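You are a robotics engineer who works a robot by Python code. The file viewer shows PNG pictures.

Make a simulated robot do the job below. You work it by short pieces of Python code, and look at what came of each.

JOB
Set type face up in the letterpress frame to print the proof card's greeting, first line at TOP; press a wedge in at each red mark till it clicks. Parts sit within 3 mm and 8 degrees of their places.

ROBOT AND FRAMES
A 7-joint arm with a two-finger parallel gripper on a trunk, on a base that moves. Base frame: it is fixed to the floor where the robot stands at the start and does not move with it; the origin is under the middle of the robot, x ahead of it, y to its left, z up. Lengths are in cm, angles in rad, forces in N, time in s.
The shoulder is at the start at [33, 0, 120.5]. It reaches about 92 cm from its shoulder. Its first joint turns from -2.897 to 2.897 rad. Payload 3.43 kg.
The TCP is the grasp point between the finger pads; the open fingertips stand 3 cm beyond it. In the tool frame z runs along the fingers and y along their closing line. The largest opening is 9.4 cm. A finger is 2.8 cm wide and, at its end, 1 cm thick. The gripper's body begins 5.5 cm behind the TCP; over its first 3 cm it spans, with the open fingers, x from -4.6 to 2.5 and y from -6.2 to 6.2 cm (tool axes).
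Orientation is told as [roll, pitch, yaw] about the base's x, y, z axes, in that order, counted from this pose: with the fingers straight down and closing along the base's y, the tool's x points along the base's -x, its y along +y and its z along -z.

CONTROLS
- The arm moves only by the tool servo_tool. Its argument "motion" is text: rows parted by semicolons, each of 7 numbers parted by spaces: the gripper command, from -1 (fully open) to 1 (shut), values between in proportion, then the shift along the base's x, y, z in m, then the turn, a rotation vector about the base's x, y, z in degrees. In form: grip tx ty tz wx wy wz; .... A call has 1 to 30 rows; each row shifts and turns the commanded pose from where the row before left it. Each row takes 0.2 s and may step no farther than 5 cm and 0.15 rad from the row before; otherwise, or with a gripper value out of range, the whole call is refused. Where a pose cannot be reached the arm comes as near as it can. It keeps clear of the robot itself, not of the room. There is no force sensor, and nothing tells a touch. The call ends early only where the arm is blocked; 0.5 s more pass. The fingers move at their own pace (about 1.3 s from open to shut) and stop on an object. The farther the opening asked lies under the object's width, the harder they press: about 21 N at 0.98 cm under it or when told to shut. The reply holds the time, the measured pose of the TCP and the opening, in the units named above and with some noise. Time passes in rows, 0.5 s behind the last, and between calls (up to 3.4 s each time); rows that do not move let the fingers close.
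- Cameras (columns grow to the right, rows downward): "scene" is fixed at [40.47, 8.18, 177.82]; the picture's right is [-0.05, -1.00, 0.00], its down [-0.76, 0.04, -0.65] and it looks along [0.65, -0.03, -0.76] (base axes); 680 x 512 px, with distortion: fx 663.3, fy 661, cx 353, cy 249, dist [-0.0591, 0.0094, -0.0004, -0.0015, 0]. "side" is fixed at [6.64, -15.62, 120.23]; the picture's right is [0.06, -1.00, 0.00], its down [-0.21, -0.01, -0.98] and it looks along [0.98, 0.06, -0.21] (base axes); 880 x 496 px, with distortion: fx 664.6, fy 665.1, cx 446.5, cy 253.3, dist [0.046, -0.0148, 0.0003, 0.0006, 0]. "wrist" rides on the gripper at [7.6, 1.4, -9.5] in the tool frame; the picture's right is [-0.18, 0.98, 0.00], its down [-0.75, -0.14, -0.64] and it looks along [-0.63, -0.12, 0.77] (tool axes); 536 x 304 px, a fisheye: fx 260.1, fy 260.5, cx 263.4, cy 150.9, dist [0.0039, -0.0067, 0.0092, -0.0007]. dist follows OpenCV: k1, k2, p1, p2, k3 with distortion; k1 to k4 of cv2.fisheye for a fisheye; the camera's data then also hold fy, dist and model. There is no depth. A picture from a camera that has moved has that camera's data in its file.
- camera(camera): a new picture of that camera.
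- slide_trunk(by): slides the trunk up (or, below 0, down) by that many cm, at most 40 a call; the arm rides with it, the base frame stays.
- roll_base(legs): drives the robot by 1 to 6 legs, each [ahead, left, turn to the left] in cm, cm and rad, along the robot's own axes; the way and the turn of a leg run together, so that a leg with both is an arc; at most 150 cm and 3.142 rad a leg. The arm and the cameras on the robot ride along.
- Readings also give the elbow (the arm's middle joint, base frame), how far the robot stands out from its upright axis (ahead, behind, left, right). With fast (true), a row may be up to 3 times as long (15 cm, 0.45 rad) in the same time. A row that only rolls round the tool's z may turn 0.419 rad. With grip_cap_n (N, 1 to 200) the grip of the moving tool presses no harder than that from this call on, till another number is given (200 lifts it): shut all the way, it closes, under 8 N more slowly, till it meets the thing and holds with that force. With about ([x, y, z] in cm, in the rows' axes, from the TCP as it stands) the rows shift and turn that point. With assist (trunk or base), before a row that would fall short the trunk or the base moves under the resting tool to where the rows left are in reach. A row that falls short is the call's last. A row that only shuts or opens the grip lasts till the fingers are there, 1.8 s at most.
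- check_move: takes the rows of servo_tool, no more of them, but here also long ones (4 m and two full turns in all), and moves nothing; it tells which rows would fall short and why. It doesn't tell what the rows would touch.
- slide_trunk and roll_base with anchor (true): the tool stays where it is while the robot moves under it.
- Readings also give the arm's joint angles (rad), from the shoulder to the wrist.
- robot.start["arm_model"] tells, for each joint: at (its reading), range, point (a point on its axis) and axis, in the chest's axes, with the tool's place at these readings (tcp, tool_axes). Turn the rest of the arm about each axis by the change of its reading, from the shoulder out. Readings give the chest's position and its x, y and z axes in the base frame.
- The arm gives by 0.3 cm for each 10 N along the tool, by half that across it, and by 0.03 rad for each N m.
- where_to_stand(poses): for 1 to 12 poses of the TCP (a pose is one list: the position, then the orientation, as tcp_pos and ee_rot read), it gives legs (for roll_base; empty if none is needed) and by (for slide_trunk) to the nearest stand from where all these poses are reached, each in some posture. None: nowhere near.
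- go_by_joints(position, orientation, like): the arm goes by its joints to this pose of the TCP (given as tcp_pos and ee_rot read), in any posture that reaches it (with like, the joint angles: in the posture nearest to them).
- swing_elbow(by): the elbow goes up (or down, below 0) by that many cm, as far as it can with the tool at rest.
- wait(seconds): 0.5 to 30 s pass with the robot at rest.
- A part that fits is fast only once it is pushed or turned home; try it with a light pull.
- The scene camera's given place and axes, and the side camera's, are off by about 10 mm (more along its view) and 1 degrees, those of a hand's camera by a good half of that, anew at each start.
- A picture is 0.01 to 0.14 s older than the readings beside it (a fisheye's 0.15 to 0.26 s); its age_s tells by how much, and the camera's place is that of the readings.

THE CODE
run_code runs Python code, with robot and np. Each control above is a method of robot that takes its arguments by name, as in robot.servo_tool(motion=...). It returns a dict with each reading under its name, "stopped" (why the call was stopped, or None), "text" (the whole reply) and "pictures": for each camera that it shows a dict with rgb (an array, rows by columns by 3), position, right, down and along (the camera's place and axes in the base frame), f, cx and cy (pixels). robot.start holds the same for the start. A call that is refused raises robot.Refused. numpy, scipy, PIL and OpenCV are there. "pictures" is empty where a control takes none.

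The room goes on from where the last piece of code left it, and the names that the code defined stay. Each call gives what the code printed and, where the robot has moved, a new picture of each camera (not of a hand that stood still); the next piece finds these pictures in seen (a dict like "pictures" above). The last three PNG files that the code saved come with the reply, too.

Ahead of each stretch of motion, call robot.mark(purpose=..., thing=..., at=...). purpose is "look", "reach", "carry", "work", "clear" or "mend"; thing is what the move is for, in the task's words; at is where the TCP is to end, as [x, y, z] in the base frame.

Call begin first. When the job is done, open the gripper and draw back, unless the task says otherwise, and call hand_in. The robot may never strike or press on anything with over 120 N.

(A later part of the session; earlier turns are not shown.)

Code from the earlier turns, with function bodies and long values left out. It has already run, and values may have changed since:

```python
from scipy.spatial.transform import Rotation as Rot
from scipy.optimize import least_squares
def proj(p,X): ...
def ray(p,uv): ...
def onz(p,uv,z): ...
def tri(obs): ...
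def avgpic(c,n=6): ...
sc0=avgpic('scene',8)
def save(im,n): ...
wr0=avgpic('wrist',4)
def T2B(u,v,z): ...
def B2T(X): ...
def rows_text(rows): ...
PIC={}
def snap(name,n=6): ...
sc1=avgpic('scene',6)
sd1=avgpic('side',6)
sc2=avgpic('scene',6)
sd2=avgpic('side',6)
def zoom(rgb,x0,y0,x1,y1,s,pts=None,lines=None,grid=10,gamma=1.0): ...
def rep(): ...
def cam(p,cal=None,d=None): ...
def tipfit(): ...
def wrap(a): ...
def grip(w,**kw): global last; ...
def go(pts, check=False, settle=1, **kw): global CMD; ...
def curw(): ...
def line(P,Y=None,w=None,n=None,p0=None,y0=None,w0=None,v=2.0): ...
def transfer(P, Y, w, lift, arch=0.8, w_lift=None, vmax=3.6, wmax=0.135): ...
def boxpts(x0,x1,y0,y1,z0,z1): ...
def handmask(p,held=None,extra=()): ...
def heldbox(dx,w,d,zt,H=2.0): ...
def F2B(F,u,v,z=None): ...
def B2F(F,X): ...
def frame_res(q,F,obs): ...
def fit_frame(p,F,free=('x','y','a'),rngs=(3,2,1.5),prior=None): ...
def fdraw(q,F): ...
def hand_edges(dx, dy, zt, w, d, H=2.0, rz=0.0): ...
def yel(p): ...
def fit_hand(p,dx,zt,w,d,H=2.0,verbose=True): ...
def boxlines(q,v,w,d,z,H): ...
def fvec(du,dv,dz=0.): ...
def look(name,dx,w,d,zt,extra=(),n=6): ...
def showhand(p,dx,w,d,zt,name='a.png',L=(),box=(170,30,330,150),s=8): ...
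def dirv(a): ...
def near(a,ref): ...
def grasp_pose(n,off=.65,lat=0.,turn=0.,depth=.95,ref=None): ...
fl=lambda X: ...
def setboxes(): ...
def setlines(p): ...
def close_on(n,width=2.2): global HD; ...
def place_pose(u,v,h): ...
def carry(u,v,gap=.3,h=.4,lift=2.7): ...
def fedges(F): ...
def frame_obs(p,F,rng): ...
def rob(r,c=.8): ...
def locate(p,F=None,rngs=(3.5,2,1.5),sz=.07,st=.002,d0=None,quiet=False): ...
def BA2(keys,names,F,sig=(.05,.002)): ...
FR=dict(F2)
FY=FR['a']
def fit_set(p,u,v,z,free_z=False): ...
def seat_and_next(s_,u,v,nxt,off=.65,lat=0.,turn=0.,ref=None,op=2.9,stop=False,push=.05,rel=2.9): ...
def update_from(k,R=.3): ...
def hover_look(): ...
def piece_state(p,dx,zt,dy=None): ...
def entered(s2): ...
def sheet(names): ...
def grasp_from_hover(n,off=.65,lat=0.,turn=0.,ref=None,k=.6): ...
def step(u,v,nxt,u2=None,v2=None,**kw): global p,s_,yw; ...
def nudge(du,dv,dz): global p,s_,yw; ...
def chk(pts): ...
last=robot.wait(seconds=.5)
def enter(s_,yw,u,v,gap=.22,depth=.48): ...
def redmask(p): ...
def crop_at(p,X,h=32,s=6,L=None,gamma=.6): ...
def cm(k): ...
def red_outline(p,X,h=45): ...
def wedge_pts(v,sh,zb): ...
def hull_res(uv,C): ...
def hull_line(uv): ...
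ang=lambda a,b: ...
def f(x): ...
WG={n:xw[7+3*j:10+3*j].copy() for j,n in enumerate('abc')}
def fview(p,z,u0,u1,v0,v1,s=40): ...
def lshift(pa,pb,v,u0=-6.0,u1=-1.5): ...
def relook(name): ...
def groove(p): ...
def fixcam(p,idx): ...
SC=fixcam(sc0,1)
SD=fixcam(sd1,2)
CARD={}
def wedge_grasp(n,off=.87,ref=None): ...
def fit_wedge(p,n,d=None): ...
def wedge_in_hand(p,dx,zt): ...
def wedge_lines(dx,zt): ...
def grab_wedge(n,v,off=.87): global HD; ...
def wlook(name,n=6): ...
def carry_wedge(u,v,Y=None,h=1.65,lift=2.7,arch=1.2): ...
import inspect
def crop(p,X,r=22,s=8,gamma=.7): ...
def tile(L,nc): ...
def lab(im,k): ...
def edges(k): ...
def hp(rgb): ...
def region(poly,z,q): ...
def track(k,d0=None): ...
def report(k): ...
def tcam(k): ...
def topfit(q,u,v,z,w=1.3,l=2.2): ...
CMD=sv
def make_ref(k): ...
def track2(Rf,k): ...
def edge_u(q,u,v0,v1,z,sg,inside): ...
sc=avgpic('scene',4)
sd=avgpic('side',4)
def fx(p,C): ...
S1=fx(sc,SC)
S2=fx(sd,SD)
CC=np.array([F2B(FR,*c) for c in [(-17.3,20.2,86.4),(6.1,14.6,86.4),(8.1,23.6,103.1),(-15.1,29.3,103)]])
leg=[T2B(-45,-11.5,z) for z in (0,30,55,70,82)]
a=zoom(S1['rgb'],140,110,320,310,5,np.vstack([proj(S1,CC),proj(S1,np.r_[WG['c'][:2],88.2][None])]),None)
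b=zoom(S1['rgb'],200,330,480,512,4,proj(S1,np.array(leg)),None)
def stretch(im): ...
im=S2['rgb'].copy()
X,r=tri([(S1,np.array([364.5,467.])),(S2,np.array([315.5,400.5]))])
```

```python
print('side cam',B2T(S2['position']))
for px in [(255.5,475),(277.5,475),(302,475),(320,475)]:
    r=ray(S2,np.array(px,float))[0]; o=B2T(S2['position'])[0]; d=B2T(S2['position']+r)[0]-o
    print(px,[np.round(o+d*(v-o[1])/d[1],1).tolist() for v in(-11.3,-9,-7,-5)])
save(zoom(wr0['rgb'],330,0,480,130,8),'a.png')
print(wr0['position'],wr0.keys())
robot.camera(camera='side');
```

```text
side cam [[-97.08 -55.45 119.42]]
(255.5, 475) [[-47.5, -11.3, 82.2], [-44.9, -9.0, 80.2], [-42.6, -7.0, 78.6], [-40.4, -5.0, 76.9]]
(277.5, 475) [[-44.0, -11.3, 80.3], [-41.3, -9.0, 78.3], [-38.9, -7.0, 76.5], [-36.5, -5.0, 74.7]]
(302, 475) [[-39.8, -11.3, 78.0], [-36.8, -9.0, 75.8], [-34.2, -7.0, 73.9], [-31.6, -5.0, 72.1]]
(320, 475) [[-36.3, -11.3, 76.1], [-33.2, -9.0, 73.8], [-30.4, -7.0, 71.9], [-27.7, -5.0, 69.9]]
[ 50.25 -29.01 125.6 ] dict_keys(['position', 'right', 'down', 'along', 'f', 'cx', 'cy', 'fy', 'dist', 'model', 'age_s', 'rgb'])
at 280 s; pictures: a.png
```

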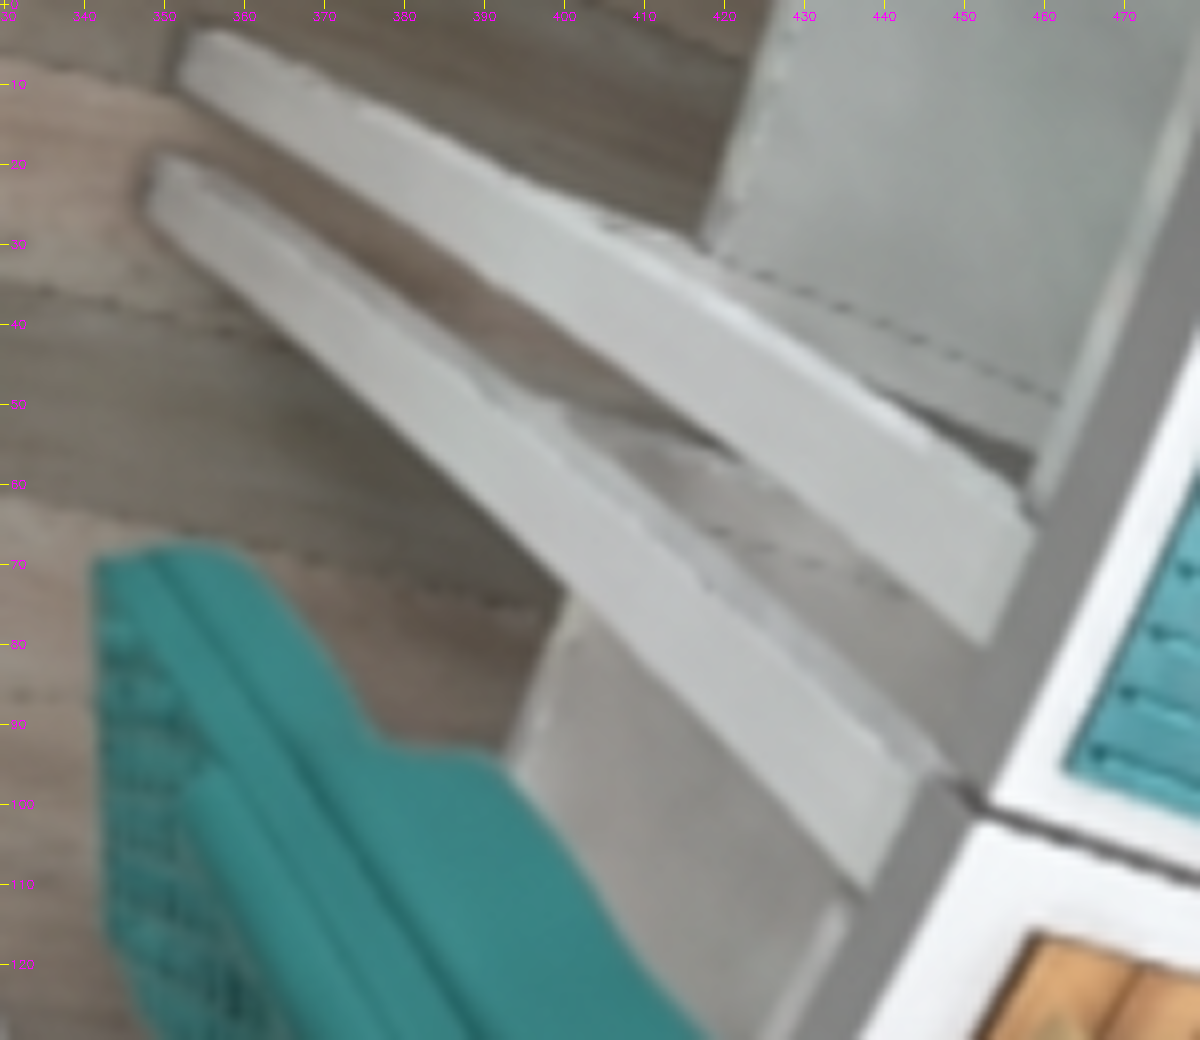

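```python
print(B2T(onz(wr0,np.array([[353,3.5],[351.5,10.5],[349.5,19],[347.5,26]]),0.)))
print(B2T(onz(wr0,np.array([[453.,100.],[451.5,102]]),86.2)))
X,r=tri([(wr0,np.array([457.,62.])),(S2,np.array([255.5,475]))]); print(B2T(X),r)
AM=robot.start['arm_model']; at=np.array(AM['at']); PT=np.array(AM['point']); AX=np.array(AM['axis']); RG=np.array(AM['range'])
def fk(q):
    R=np.eye(3); t=np.zeros(3); pts=[]
    for i in range(7):
        pts.append(R@PT[i]+t); Ri=Rot.from_rotvec(AX[i]/np.linalg.norm(AX[i])*(q[i]-at[i])).as_matrix(); t=t+R@(PT[i]-Ri@PT[i]); R=R@Ri
    return R@np.array(AM['tcp'])+t,R@np.array(AM['tool_axes']).T,np.array(pts)
ch=np.array(last['chest position']); CA=np.array(last['chest axes']).T
t,R,pp=fk(np.array(last['joint angles'])); print(ch+CA@t,last['tcp_pos']); print(ch+pp@CA.T)
rx,ry,rh=last['robot x, y, heading']; print('origin T',B2T(np.array([rx,ry,0.])),np.degrees(rh)+20)
print('c T',B2T(np.r_[WG['c'][:2],88]))
Yc=WG['c'][2]+np.pi; Gc=np.r_[WG['c'][:2],90.32]+.87*dirv(WG['c'][2]); print(Gc,Yc)
print(robot.where_to_stand(poses=[[*Gc,0,0,float(wrap(Yc))],[*(Gc+[0,0,4]),0,0,float(wrap(Yc))]])['text'])
```

```text
[[-44.59  -9.4    0.  ]
 [-40.95  -9.17   0.  ]
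 [-36.48  -8.96   0.  ]
 [-32.73  -8.95   0.  ]]
[[-38.41 -12.39  86.2 ]
 [-37.89 -12.51  86.2 ]]
[[-45.32  -9.81  80.3 ]] [array([1.9, 0.8]), array([3.1, 3.1])]
[125.13   4.17  91.47] [125.16, 4.13, 91.42]
[[ 76.72 -16.09 137.42]
 [ 76.73 -16.09 127.42]
 [ 81.07  -6.22 124.64]
 [ 94.59  15.19 117.78]
 [105.46  16.1  115.34]
 [125.2    4.21 111.97]
 [125.17   4.2  104.97]]
origin T [[-60.54 -46.31   0.  ]] 24.755549699585835
c T [[14.47 25.23 88.  ]]
[139.84  22.44  90.32] 2.7692074776170377
legs: [[30.0, -7.5, 0.0]]
by: 0.0
at 280 s; pictures: scene, wrist, side
```

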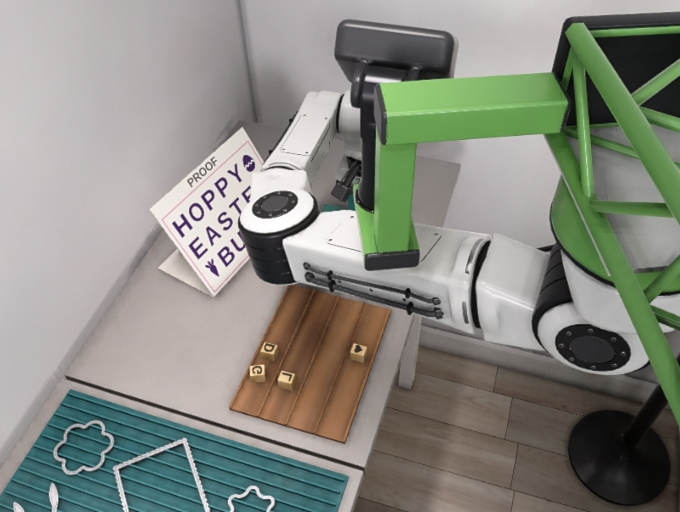

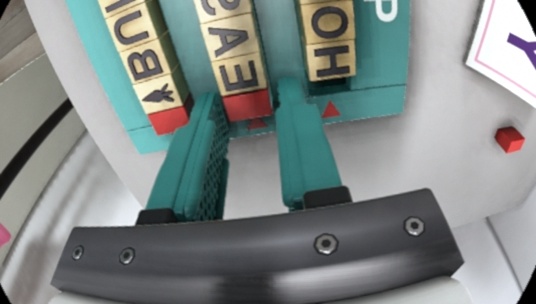

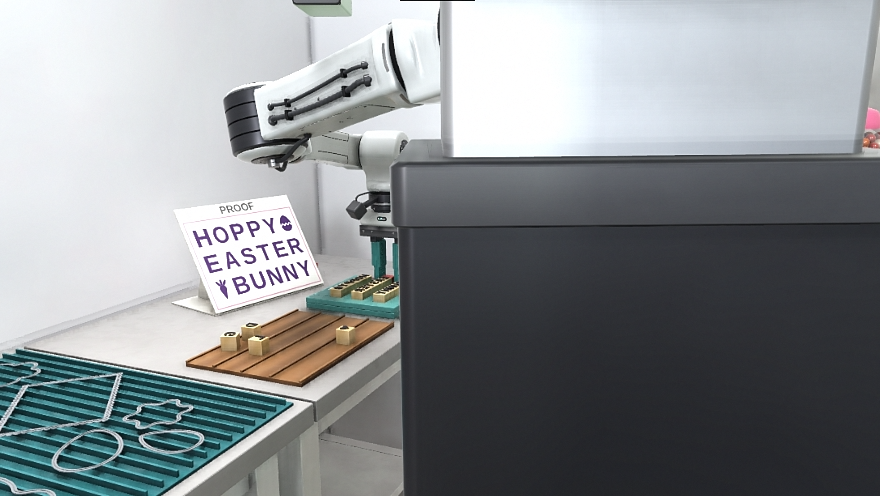

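```python
print(robot.start['text'][:900])
for k in ['s0','s1','s2','s3']: print(k,PIC[k]['tcp'],PIC[k]['rob'])
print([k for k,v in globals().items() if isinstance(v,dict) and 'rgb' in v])
save(np.vstack([np.hstack([PIC['s0']['rgb'],PIC['s1']['rgb']]),np.hstack([PIC['s2']['rgb'],PIC['s3']['rgb']])]),'a.png')
save(np.vstack([sd1['rgb'],sd2['rgb']]),'b.png')
save(np.hstack([sc1['rgb'],sc2['rgb']]),'c.png')
robot.camera(camera='side');
```

```text
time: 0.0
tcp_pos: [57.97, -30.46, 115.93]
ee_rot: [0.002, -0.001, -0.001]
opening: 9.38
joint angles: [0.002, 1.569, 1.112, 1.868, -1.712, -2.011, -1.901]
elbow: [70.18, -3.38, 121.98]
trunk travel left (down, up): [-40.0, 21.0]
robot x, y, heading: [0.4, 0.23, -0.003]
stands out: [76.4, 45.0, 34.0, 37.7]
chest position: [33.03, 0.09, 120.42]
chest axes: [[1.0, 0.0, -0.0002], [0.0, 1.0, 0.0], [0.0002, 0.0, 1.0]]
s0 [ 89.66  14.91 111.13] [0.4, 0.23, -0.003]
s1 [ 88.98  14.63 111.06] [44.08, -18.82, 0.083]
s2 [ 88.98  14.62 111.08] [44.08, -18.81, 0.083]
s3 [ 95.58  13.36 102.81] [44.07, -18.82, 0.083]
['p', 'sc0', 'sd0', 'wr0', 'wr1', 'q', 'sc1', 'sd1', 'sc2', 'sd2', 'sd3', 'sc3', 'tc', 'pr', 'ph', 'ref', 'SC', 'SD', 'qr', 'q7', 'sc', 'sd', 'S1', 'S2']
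at 280 s; pictures: a.png, b.png, c.png
```

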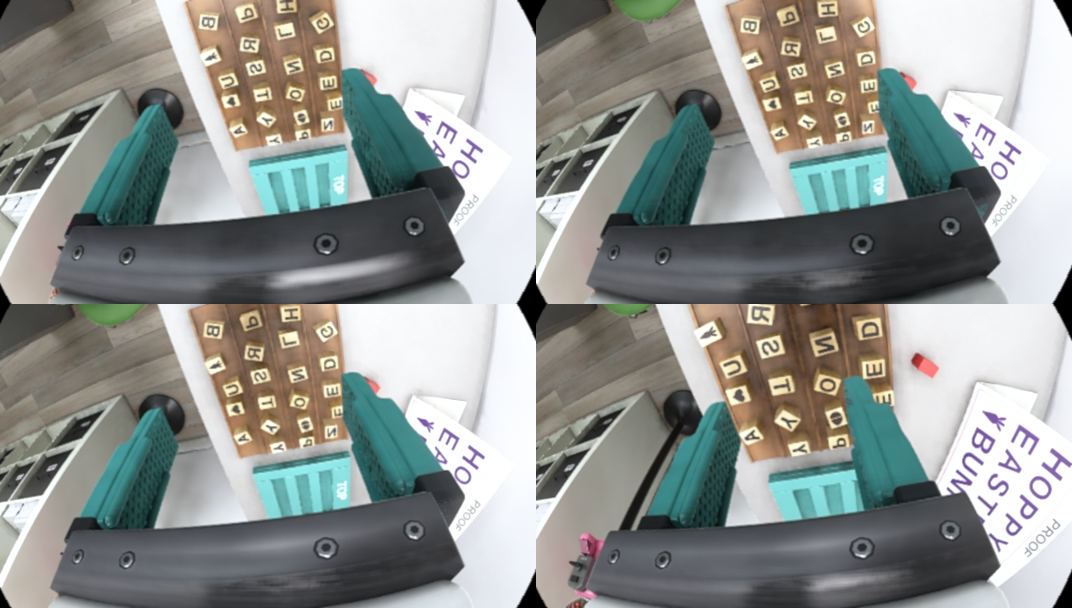

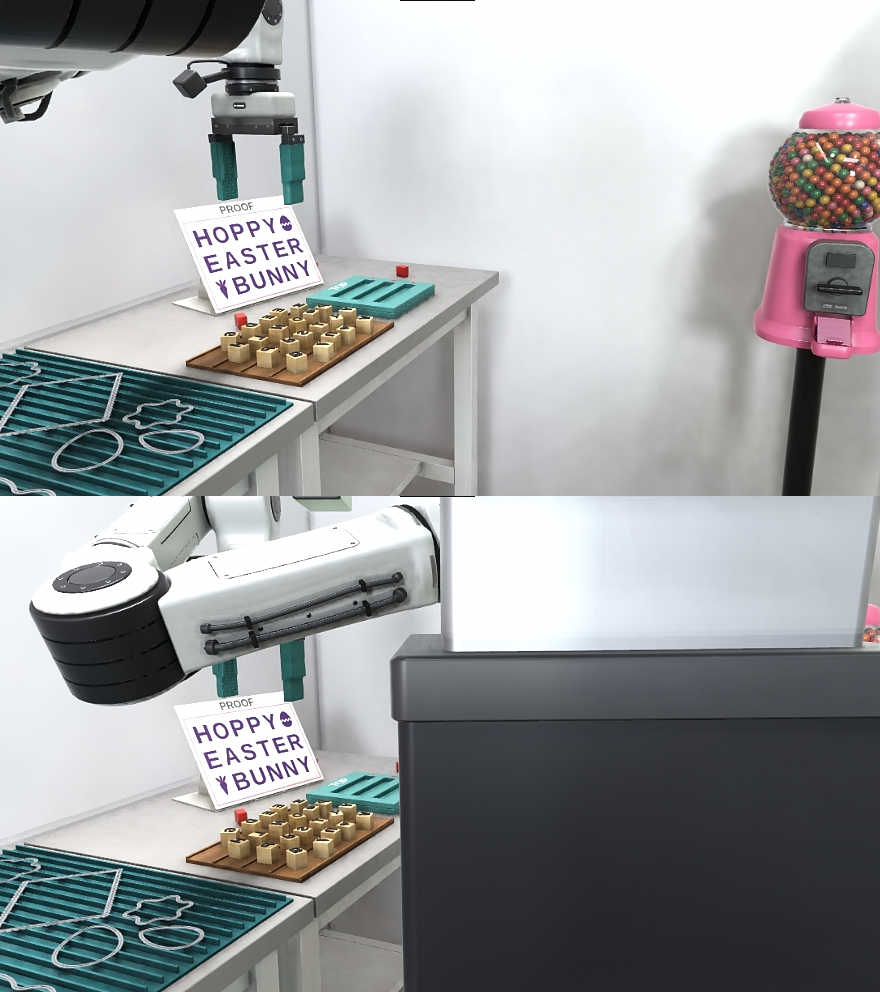

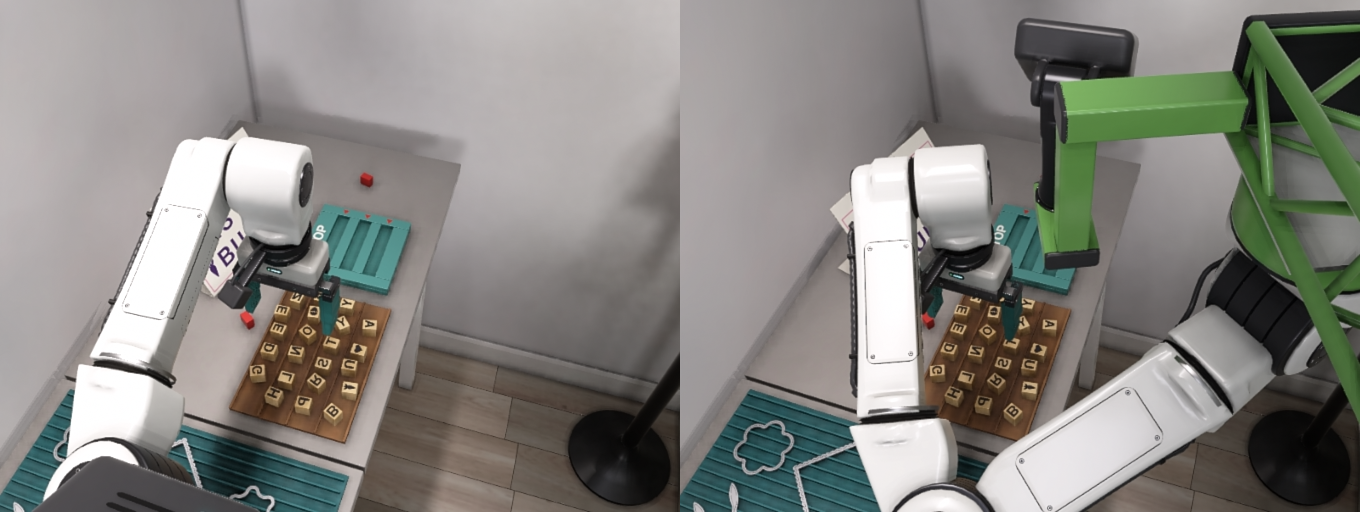

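```python
tgt=np.array([44.08+20,-18.8+10,30.]); out=[]
for k,p in PIC.items():
    q=cam(p); c=proj(q,tgt[None])[0]; d=(tgt-q['position']); 
    if d@q['along']>0 and 20<c[0]<516 and 0<c[1]<200: out.append((k,np.round(c).tolist(),np.round(p['tcp']).tolist()))
print(out)
L=[lab(np.ascontiguousarray((255*(PIC[k]['rgb']/255.)**.7).astype(np.uint8)),k) for k,_,_ in out[:9]]
save(tile(L,3),'a.png'); robot.camera(camera='side');
```

```text
[('g_O', [107.0, 8.0], [101.0, 14.0, 91.0]), ('h_R', [384.0, 5.0], [91.0, 13.0, 93.0]), ('g_R', [387.0, 6.0], [91.0, 13.0, 91.0]), ('g_A', [335.0, 100.0], [101.0, 4.0, 91.0]), ('g_Y2', [119.0, 35.0], [102.0, 8.0, 91.0]), ('g_U', [353.0, 68.0], [93.0, 8.0, 91.0]), ('h_wa', [101.0, 51.0], [104.0, 23.0, 93.0]), ('g_wa', [96.0, 53.0], [104.0, 24.0, 90.0])]
at 280 s; pictures: a.png
```

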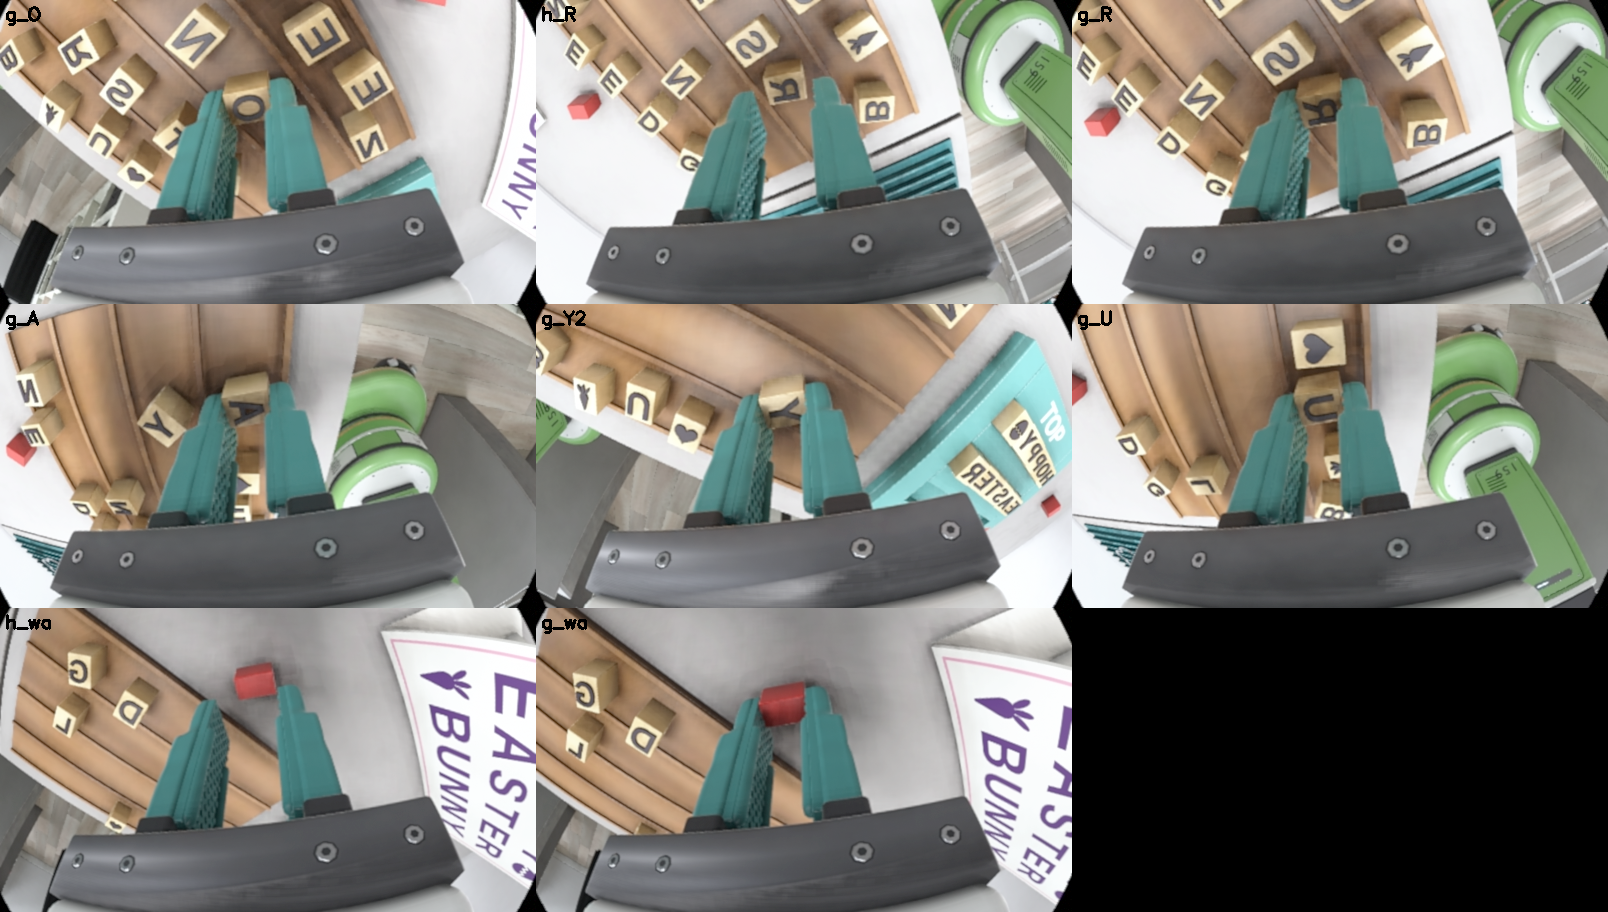

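```python
def R2B(x,y,z,rob=(rx,ry,rh)): c,s=np.cos(rob[2]),np.sin(rob[2]); return np.array([rob[0]+c*x-s*y,rob[1]+s*x+c*y,z])
ims=[]
for k in ('g_A','g_U'):
    q=cam(PIC[k]); Ls=[]
    for z in (0,20):
        C=[R2B(x,y,z) for x,y in [(-45,-23.5),(23,-23.5),(23,34),(-45,34)]]
        for a,b in zip(C[:-1],C[1:]): Ls.append(proj(q,a+(b-a)*np.linspace(0,1,15)[:,None]))
    ims.append(zoom(PIC[k]['rgb'],320,0,536,240,4,None,Ls,gamma=.7,grid=20))
save(np.hstack(ims),'a.png')
def ik(P,yaw,rob,zc,q0):
    c,s=np.cos(rob[2]),np.sin(rob[2]); CA=np.array([[c,-s,0],[s,c,0],[0,0,1]]); ch=R2B(32.7,0,zc,rob); Rt=Rot.from_euler('z',yaw).as_matrix()@np.diag([-1,1,-1])
    def f(q):
        t,R,_=fk(q); return np.r_[ch+CA@t-P,20*Rot.from_matrix(CA@R@Rt.T).as_rotvec(),.02*(q-q0)]
    s=least_squares(f,q0); return s.x,np.linalg.norm(s.fun[:6]),ch+fk(s.x)[2]@CA.T
qn=np.array(last['joint angles'])
for (u,v,h) in [(-56,-41.1,35),(-56.5,-42,33),(-57,-42.5,32),(-55,-42,35),(-54,-41.5,37)]:
    o=T2B(u,v,0); rob=(o[0],o[1],np.radians(h-20)); c,s=np.cos(np.radians(h)),np.sin(np.radians(h))
    d=np.array([-44.6-u,-9.2-v]); print((u,v,h),'leg',np.round([c*d[0]+s*d[1],-s*d[0]+c*d[1]],1),'rear right',np.round([u-45*c+23.5*s,v-45*s-23.5*c],1),'dist %.1f'%np.linalg.norm((Gc-R2B(32.7,0,0,rob))[:2]))
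    for P,y in [(Gc,Yc),(F2B(FR,6.35,4.21,91.4),FY+np.pi)]:
        q0=qn.copy(); q0[6]-=2.6; q,e,pp=ik(P,y,rob,127.4,q0); print('   ',np.round(q,2).tolist(),'err %.2f'%e,'elbow',np.round(pp[3]).tolist())
robot.camera(camera='side');
```

```text
(-56, -41.1, 35) leg [27.6 19.6] rear right [-79.4 -86.2] dist 65.2
    [-0.6, 1.31, 1.56, 0.61, -1.42, -1.37, -2.54] err 0.00 elbow [108.0, 18.0, 118.0]
    [-0.93, 1.25, 1.66, 1.59, -1.25, -1.5, -3.24] err 0.00 elbow [98.0, 24.0, 116.0]
(-56.5, -42, 33) leg [27.8 21. ] rear right [-81.4 -86.2] dist 66.4
    [-0.59, 1.32, 1.55, 0.47, -1.43, -1.36, -2.44] err 0.00 elbow [109.0, 15.0, 118.0]
    [-0.97, 1.26, 1.66, 1.55, -1.27, -1.48, -3.19] err 0.00 elbow [97.0, 23.0, 116.0]
(-57, -42.5, 32) leg [28.2 21.7] rear right [-82.7 -86.3] dist 67.3
    [-0.55, 1.32, 1.53, 0.35, -1.45, -1.35, -2.37] err 0.00 elbow [109.0, 12.0, 118.0]
    [-0.99, 1.27, 1.66, 1.52, -1.27, -1.47, -3.16] err 0.00 elbow [97.0, 22.0, 116.0]
(-55, -42, 35) leg [27.3 20.9] rear right [-78.4 -87.1] dist 65.2
    [-0.62, 1.31, 1.56, 0.61, -1.42, -1.37, -2.52] err 0.00 elbow [108.0, 17.0, 118.0]
    [-0.96, 1.26, 1.66, 1.6, -1.25, -1.49, -3.22] err 0.00 elbow [98.0, 24.0, 116.0]
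(-54, -41.5, 37) leg [26.9 20.1] rear right [-75.8 -87.3] dist 63.9
    [-0.63, 1.31, 1.58, 0.72, -1.4, -1.37, -2.59] err 0.00 elbow [108.0, 19.0, 118.0]
    [-0.93, 1.25, 1.67, 1.65, -1.24, -1.51, -3.26] err 0.00 elbow [98.0, 25.0, 115.0]
at 280 s; pictures: a.png
```

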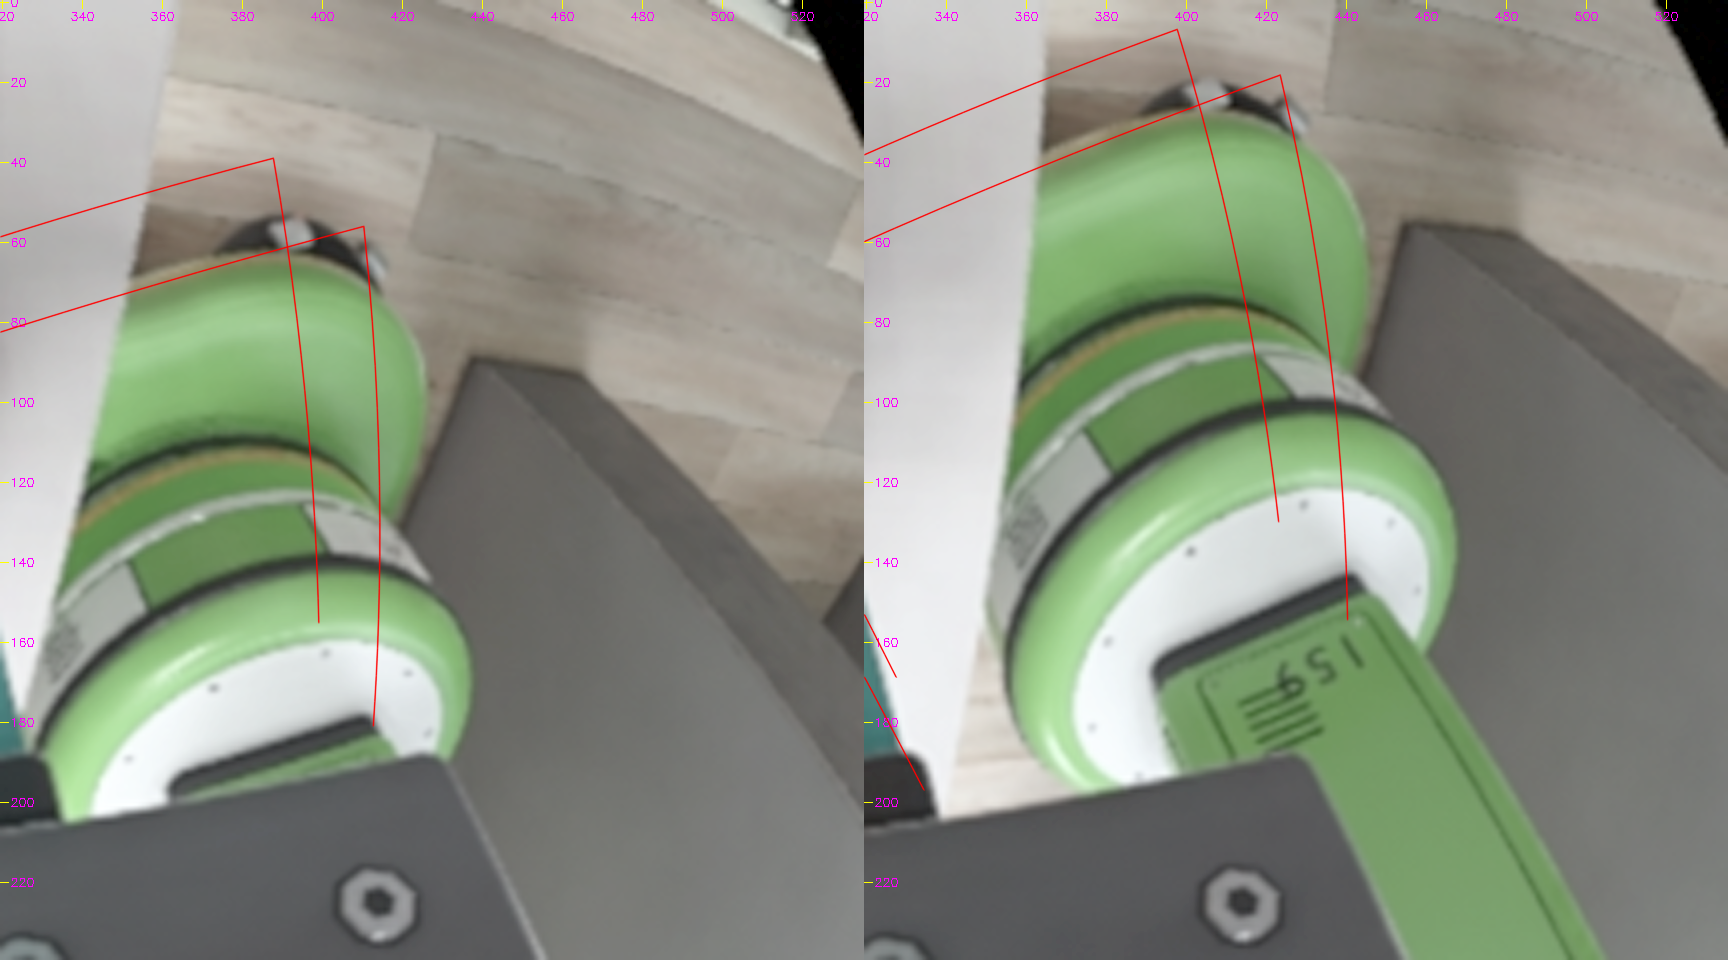

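```python
def virt(P,Y,rob):  # same pose relative to the present base as (P,Y) has to base pose rob
    d=P[:2]-rob[:2]; c,s=np.cos(rob[2]),np.sin(rob[2]); return R2B(c*d[0]+s*d[1],-s*d[0]+c*d[1],P[2]),Y-rob[2]+rh
def chk2(L):
    rows=[];p=CMD['p'];y=CMD['yaw']
    for P,Y in L:
        n=int(np.ceil(max(abs(Y-y)/1.2,1e-6)))
        for i in range(n): rows.append([CMD['g'],*((P-p)/100/n),0,0,np.degrees(Y-y)/n])
        p,y=P,Y
    return robot.check_move(motion=rows_text(rows))['text']
for (u,v,h) in [(-56,-41.1,35),(-56.5,-42,33),(-55,-43,34),(-57,-42.5,32)]:
    o=T2B(u,v,0); rob=np.array([o[0],o[1],np.radians(h-20)])
    for ex in (0,.1,.25):
        L=[virt(P,Y,rob) for P,Y in [(F2B(FR,6.3,0,95),FY),(F2B(FR,16,10,95),FY+2.),(Gc+[0,0,3],Yc),(Gc,Yc),(Gc+[0,0,3.5],Yc),(F2B(FR,14,12,94.5),FY+np.pi),(F2B(FR,6.35,4.21,94.3),FY+np.pi+ex),(F2B(FR,6.35,4.21,90.6),FY+np.pi+ex)]]
        print((u,v,h),ex,chk2(L)[:400])
```

```text
(-56, -41.1, 35) 0 every row is in reach
(-56, -41.1, 35) 0.1 would fall short: row 8 (row 8: joint 6, 7 at its end (1 is at the shoulder); short by 1.8 cm and 0.017 rad; another posture of the arm reaches the last pose; with assist the robot looks for a place from which the rows are in reach)
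(-56, -41.1, 35) 0.25 would fall short: row 8, 9 (row 8: joint 6, 7 at its end (1 is at the shoulder); short by 4.2 cm and 0.105 rad; another posture of the arm reaches the last pose; with assist the robot looks for a place from which the rows are in reach)
(-56.5, -42, 33) 0 every row is in reach
(-56.5, -42, 33) 0.1 every row is in reach
(-56.5, -42, 33) 0.25 would fall short: row 8, 9 (row 8: joint 6, 7 at its end (1 is at the shoulder); short by 3.2 cm and 0.07 rad; another posture of the arm reaches the last pose; with assist the robot looks for a place from which the rows are in reach)
(-55, -43, 34) 0 every row is in reach
(-55, -43, 34) 0.1 every row is in reach
(-55, -43, 34) 0.25 would fall short: row 8, 9 (row 8: joint 6, 7 at its end (1 is at the shoulder); short by 3.0 cm and 0.07 rad; another posture of the arm reaches the last pose; with assist the robot looks for a place from which the rows are in reach)
(-57, -42.5, 32) 0 every row is in reach
(-57, -42.5, 32) 0.1 every row is in reach
(-57, -42.5, 32) 0.25 would fall short: row 8 (row 8: joint 6, 7 at its end (1 is at the shoulder); short by 2.5 cm and 0.052 rad; another posture of the arm reaches the last pose; with assist the robot looks for a place from which the rows are in reach)
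at 280 s; pictures: scene, wrist, side
```

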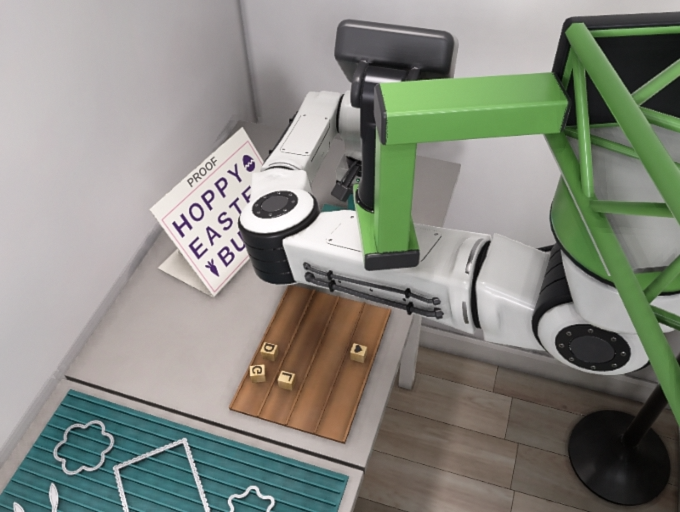

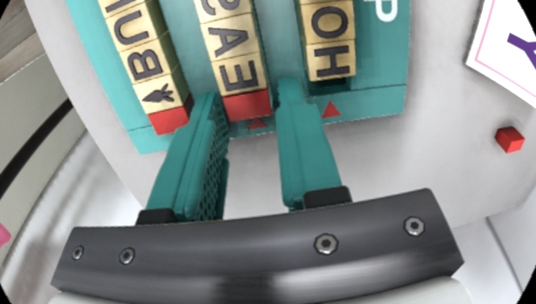

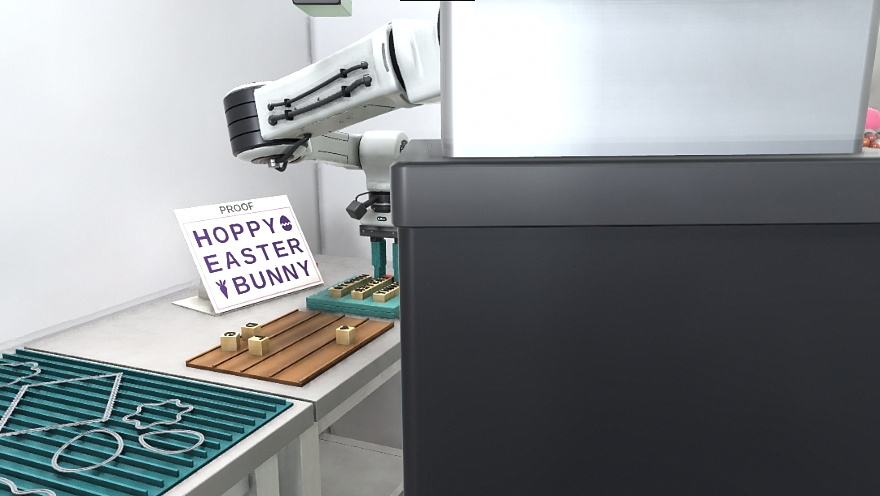

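```python
def ik7(P,yaw,rob,zc,q0,q7):
    c,s=np.cos(rob[2]),np.sin(rob[2]); CA=np.array([[c,-s,0],[s,c,0],[0,0,1]]); ch=R2B(32.7,0,zc,rob); Rt=Rot.from_euler('z',yaw).as_matrix()@np.diag([-1,1,-1])
    def f(q):
        t,R,_=fk(q); return np.r_[ch+CA@t-P,20*Rot.from_matrix(CA@R@Rt.T).as_rotvec(),20*(q[6]-q7),.002*(q-q0)]
    s=least_squares(f,q0); return s.x,np.linalg.norm(s.fun[:7]),ch+fk(s.x)[2]@CA.T
aa,bb=np.meshgrid(np.linspace(0,1,25),np.linspace(0,1,20)); CP=CARD['bl']+aa.reshape(-1,1)*(CARD['br']-CARD['bl'])+bb.reshape(-1,1)*(CARD['tl']-CARD['bl'])
def segd(a,b): 
    P=a+(b-a)*np.linspace(0,1,20)[:,None]; return np.min(np.linalg.norm(P[:,None]-CP[None],axis=2))
for (u,v,h) in [(-56.5,-42,33),(-55,-43,34),(-57,-42.5,32),(-54.5,-44.5,33),(-53.5,-44.5,34.5)]:
    o=T2B(u,v,0); rob=(o[0],o[1],np.radians(h-20)); c,s=np.cos(np.radians(h)),np.sin(np.radians(h))
    d=np.array([-44.6-u,-9.2-v]); print((u,v,h),'leg',np.round([c*d[0]+s*d[1],-s*d[0]+c*d[1]],1),'rear right',np.round([u-45*c+23.5*s,v-45*s-23.5*c],1),'dist %.1f'%np.linalg.norm((Gc-R2B(32.7,0,0,rob))[:2]))
    q0=qn.copy(); q0[6]-=2.6; q,e,pp=ik(Gc,Yc,rob,127.4,q0); print('  c  ',np.round(q,2).tolist(),'err %.2f'%e,'elbow',np.round(pp[3]).tolist(),'fore-card %.1f'%segd(pp[4],pp[5]))
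    for zc in (127.4,):
      for nm,q0 in(('down',np.array([-.9,.8,2.2,1.55,-1,-1.9,-3])),('up',np.array([-.8,1.9,.9,1.55,-1.3,-.8,-3]))):
        q,e,pp=ik7(F2B(FR,6.35,4.21,91.4),FY+np.pi,rob,zc,q0,-2.98); print('  ',nm,np.round(q,2).tolist(),'err %.2f'%e,'elbow',np.round(pp[3]).tolist(),'elbow-card %.1f fore-card %.1f'%(segd(pp[2],pp[3]),segd(pp[4],pp[5])))
```

```text
(-56.5, -42, 33) leg [27.8 21. ] rear right [-81.4 -86.2] dist 66.4
  c   [-0.59, 1.32, 1.55, 0.47, -1.43, -1.36, -2.44] err 0.00 elbow [109.0, 15.0, 118.0] fore-card 9.5
   down [-0.95, 0.87, 1.2, 1.6, -0.85, -1.87, -2.98] err 0.00 elbow [96.0, 17.0, 105.0] elbow-card 26.0 fore-card 20.1
   up [-0.95, 0.87, 1.2, 1.6, -0.85, -1.87, -2.98] err 0.00 elbow [96.0, 17.0, 105.0] elbow-card 26.0 fore-card 20.1
(-55, -43, 34) leg [27.5 22.2] rear right [-79.2 -87.6] dist 66.0
  c   [-0.61, 1.32, 1.55, 0.52, -1.43, -1.36, -2.45] err 0.00 elbow [109.0, 15.0, 118.0] fore-card 9.5
   down [-0.98, 0.89, 1.24, 1.61, -0.87, -1.85, -2.98] err 0.00 elbow [96.0, 17.0, 105.0] elbow-card 26.2 fore-card 20.3
   up [-0.98, 0.89, 1.24, 1.61, -0.87, -1.85, -2.98] err 0.00 elbow [96.0, 17.0, 105.0] elbow-card 26.2 fore-card 20.3
(-57, -42.5, 32) leg [28.2 21.7] rear right [-82.7 -86.3] dist 67.3
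  c   [-0.55, 1.32, 1.53, 0.35, -1.45, -1.35, -2.37] err 0.00 elbow [109.0, 12.0, 118.0] fore-card 9.6
   down [-0.97, 0.91, 1.23, 1.56, -0.88, -1.83, -2.98] err 0.00 elbow [95.0, 17.0, 106.0] elbow-card 26.7 fore-card 20.6
   up [-0.97, 0.91, 1.23, 1.56, -0.88, -1.83, -2.98] err 0.00 elbow [95.0, 17.0, 106.0] elbow-card 26.7 fore-card 20.6
(-54.5, -44.5, 33) leg [27.5 24.2] rear right [-79.4 -88.7] dist 67.0
  c   [-0.59, 1.32, 1.54, 0.39, -1.44, -1.35, -2.35] err 0.00 elbow [109.0, 12.0, 118.0] fore-card 9.6
   down [-1.04, 0.97, 1.32, 1.57, -0.96, -1.78, -2.98] err 0.00 elbow [95.0, 17.0, 107.0] elbow-card 27.7 fore-card 21.2
   up [-1.04, 0.97, 1.32, 1.57, -0.96, -1.78, -2.98] err 0.00 elbow [95.0, 17.0, 107.0] elbow-card 27.7 fore-card 21.2
(-53.5, -44.5, 34.5) leg [27.3 24.1] rear right [-77.3 -89.4] dist 66.1
  c   [-0.62, 1.32, 1.55, 0.51, -1.43, -1.36, -2.41] err 0.00 elbow [109.0, 14.0, 118.0] fore-card 9.5
   down [-1.02, 0.94, 1.31, 1.61, -0.93, -1.81, -2.98] err 0.00 elbow [95.0, 17.0, 106.0] elbow-card 27.1 fore-card 20.8
   up [-1.02, 0.94, 1.31, 1.61, -0.93, -1.81, -2.98] err 0.00 elbow [95.0, 17.0, 106.0] elbow-card 27.1 fore-card 20.8
at 280 s; pictures: none, as the robot has not moved
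```

```python
t,R,pp=fk(qn); W=ch+CA@pp[5]; E=ch+CA@pp[4]; d=(W-E); d[2]=0; d/=np.linalg.norm(d); lf=np.array([-d[1],d[0],0])
pts=[W+lf*a+[0,0,b]-d*c for a in(0,8) for b in(0,-4,-8) for c in (0,)]+[W+lf*8-d*15+[0,0,b] for b in(2.5,-1.5,-5.5)]
T=np.array(last['tcp_pos']); pts+=[T+[0,0,z]+fvec(a,b,0) for z in(5.5,8.5,12.8) for a,b in((-2.5,6.2),(4.6,6.2))]
save(zoom(S2['rgb'],280,100,410,290,6,proj(S2,np.array(pts)),None,gamma=.9),'a.png')
save(zoom(sc1['rgb'],140,120,360,350,5,None,None),'b.png')
save(zoom(sd1['rgb'],160,0,340,220,5,None,None),'c.png')
robot.camera(camera='side');
```

```text
at 280 s; pictures: a.png, b.png, c.png
```

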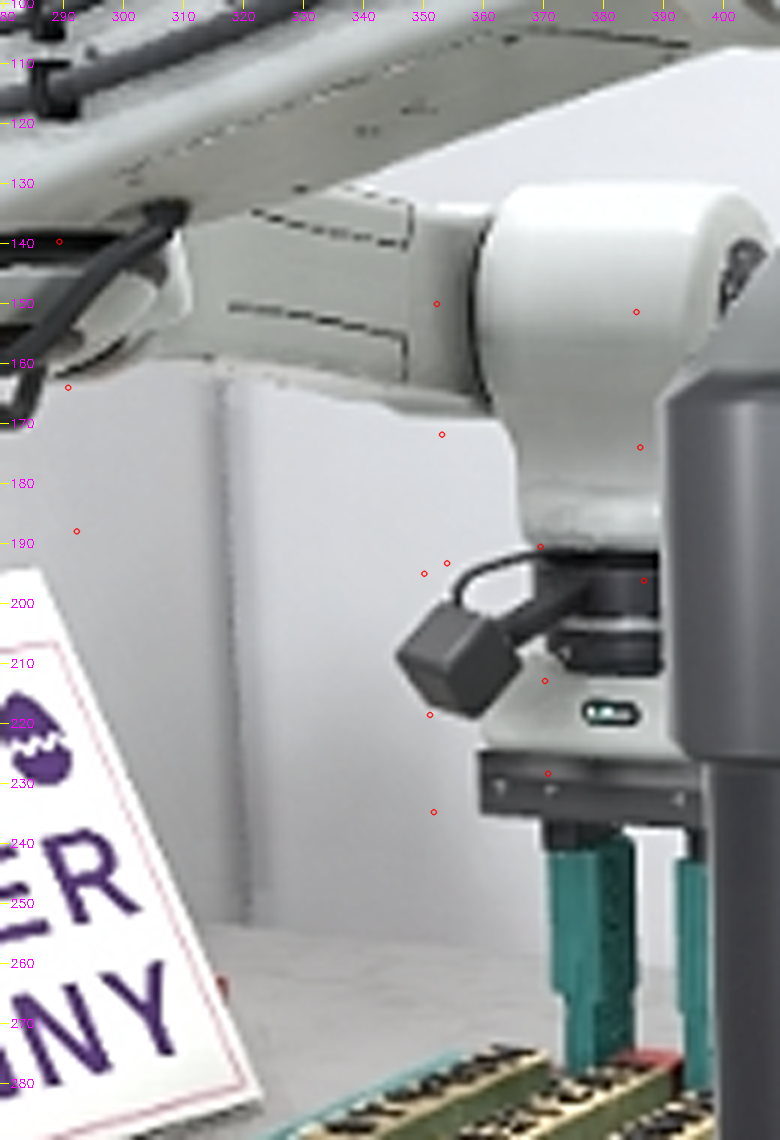

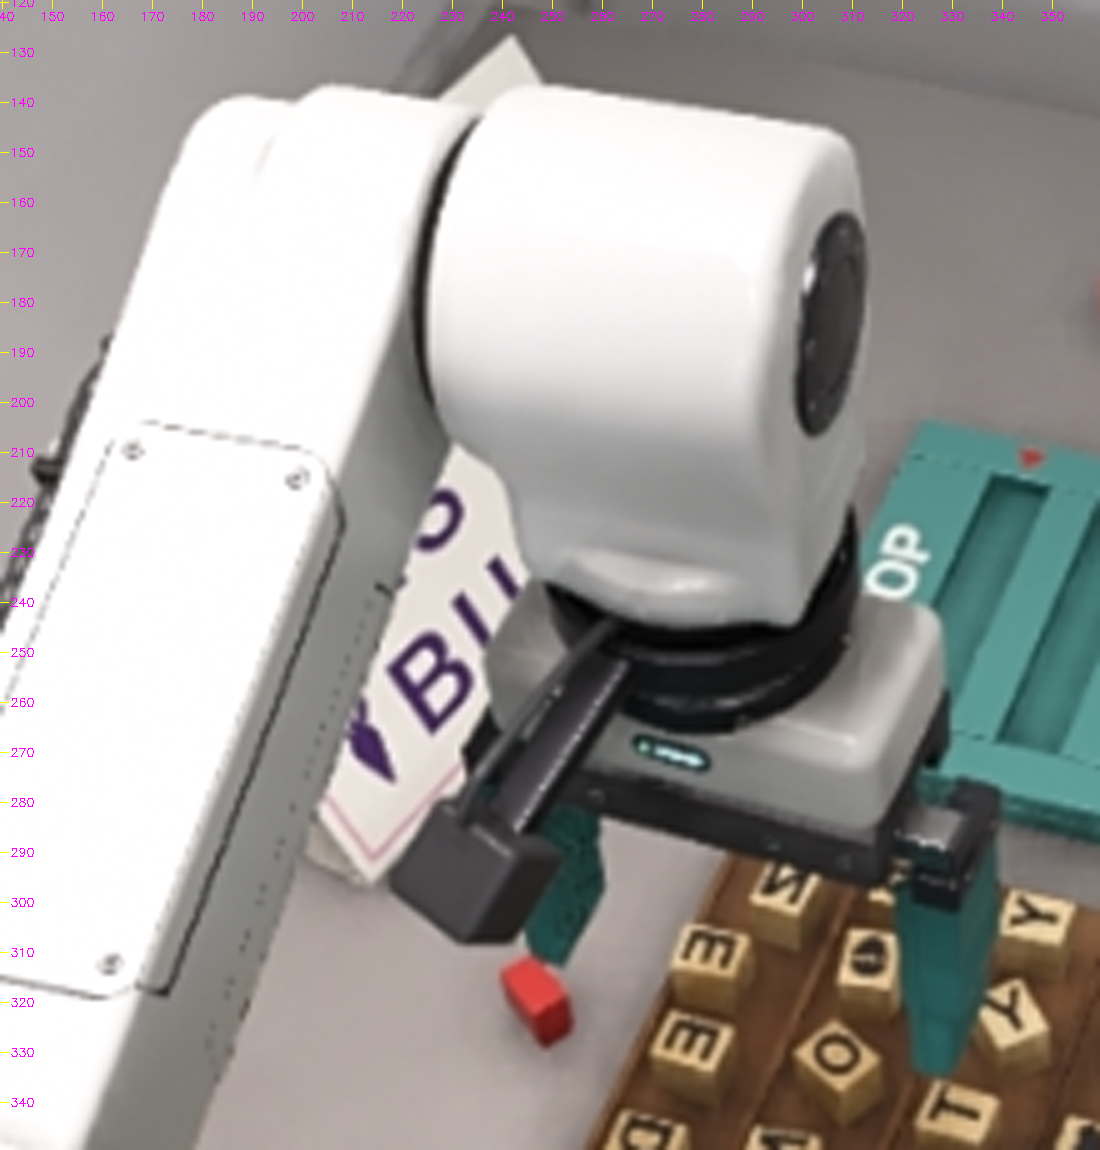

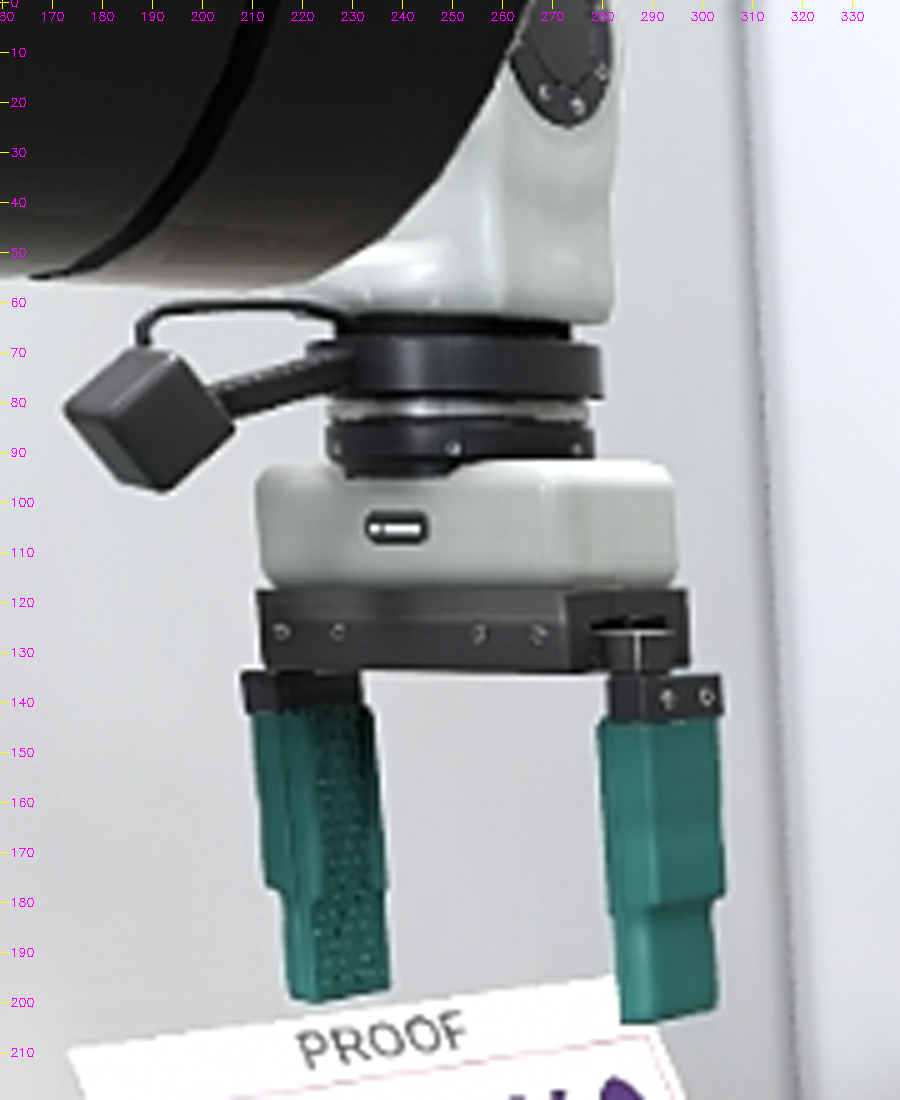

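```python
p0=CMD['p'].copy(); Yb=CMD['yaw']
robot.mark(purpose='clear',thing='wedge',at=fl(p0+[0,0,2.8]))
go([(p0+fvec(.05,0,.6),Yb,3.1),(p0+fvec(.08,0,1.7),Yb,3.1),(p0+fvec(.5,.1,2.8),Yb,3.1)],settle=0); rep()
pb=snap('r_wb',6)
o=T2B(-56,-42.3,0); rx,ry,rh=last['robot x, y, heading']; dth=np.radians(33.3-20)-rh; a=-(rh+dth/2); d=np.array([o[0]-rx,o[1]-ry]); leg_=[float(np.cos(a)*d[0]-np.sin(a)*d[1]),float(np.sin(a)*d[0]+np.cos(a)*d[1]),float(dth)]
print(leg_,o)
robot.mark(purpose='reach',thing='wedge',at=fl(Gc))
last=robot.roll_base(legs=[leg_],anchor=True); print(last['text'])
rx,ry,rh=last['robot x, y, heading']; print(B2T(np.array([rx,ry,0.])),np.degrees(rh)+20, np.linalg.norm((Gc-np.array(last['chest position']))[:2]))
```

```text
t 281.1 tcp [125.82, 3.94, 94.36] err [-0.07 -0.13  0.21] rot [-0.001, 0.001, -0.33] yawerr 0.004 open 3.09 q [-1.059, 1.358, 1.656, 1.389, -1.377, -1.452, 0.066] elbow [94.93, 15.14, 119.41] chest [76.83, -16.08, 127.67] None
[5.907448233451998, 1.3033183164607394, 0.1491287905152458] [ 49.71 -16.6    0.  ]
time: 283.1
tcp_pos: [125.85, 4.26, 94.25]
ee_rot: [0.002, -0.003, -0.33]
opening: 3.09
joint angles: [-0.942, 1.344, 1.693, 1.677, -1.33, -1.473, -0.192]
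elbow: [98.52, 22.91, 118.85]
trunk travel left (down, up): [-47.1, 13.9]
robot x, y, heading: [49.87, -16.89, 0.239]
stands out: [88.2, 45.0, 34.5, 33.5]
chest position: [81.77, -8.81, 127.45]
chest axes: [[0.9718, 0.2357, -0.0002], [-0.2357, 0.9718, 0.0], [0.0002, 0.0, 1.0]]
[[-55.75 -42.52   0.  ]] 33.69369130362668 65.9438712921544
at 283 s; pictures: scene, wrist, side
```

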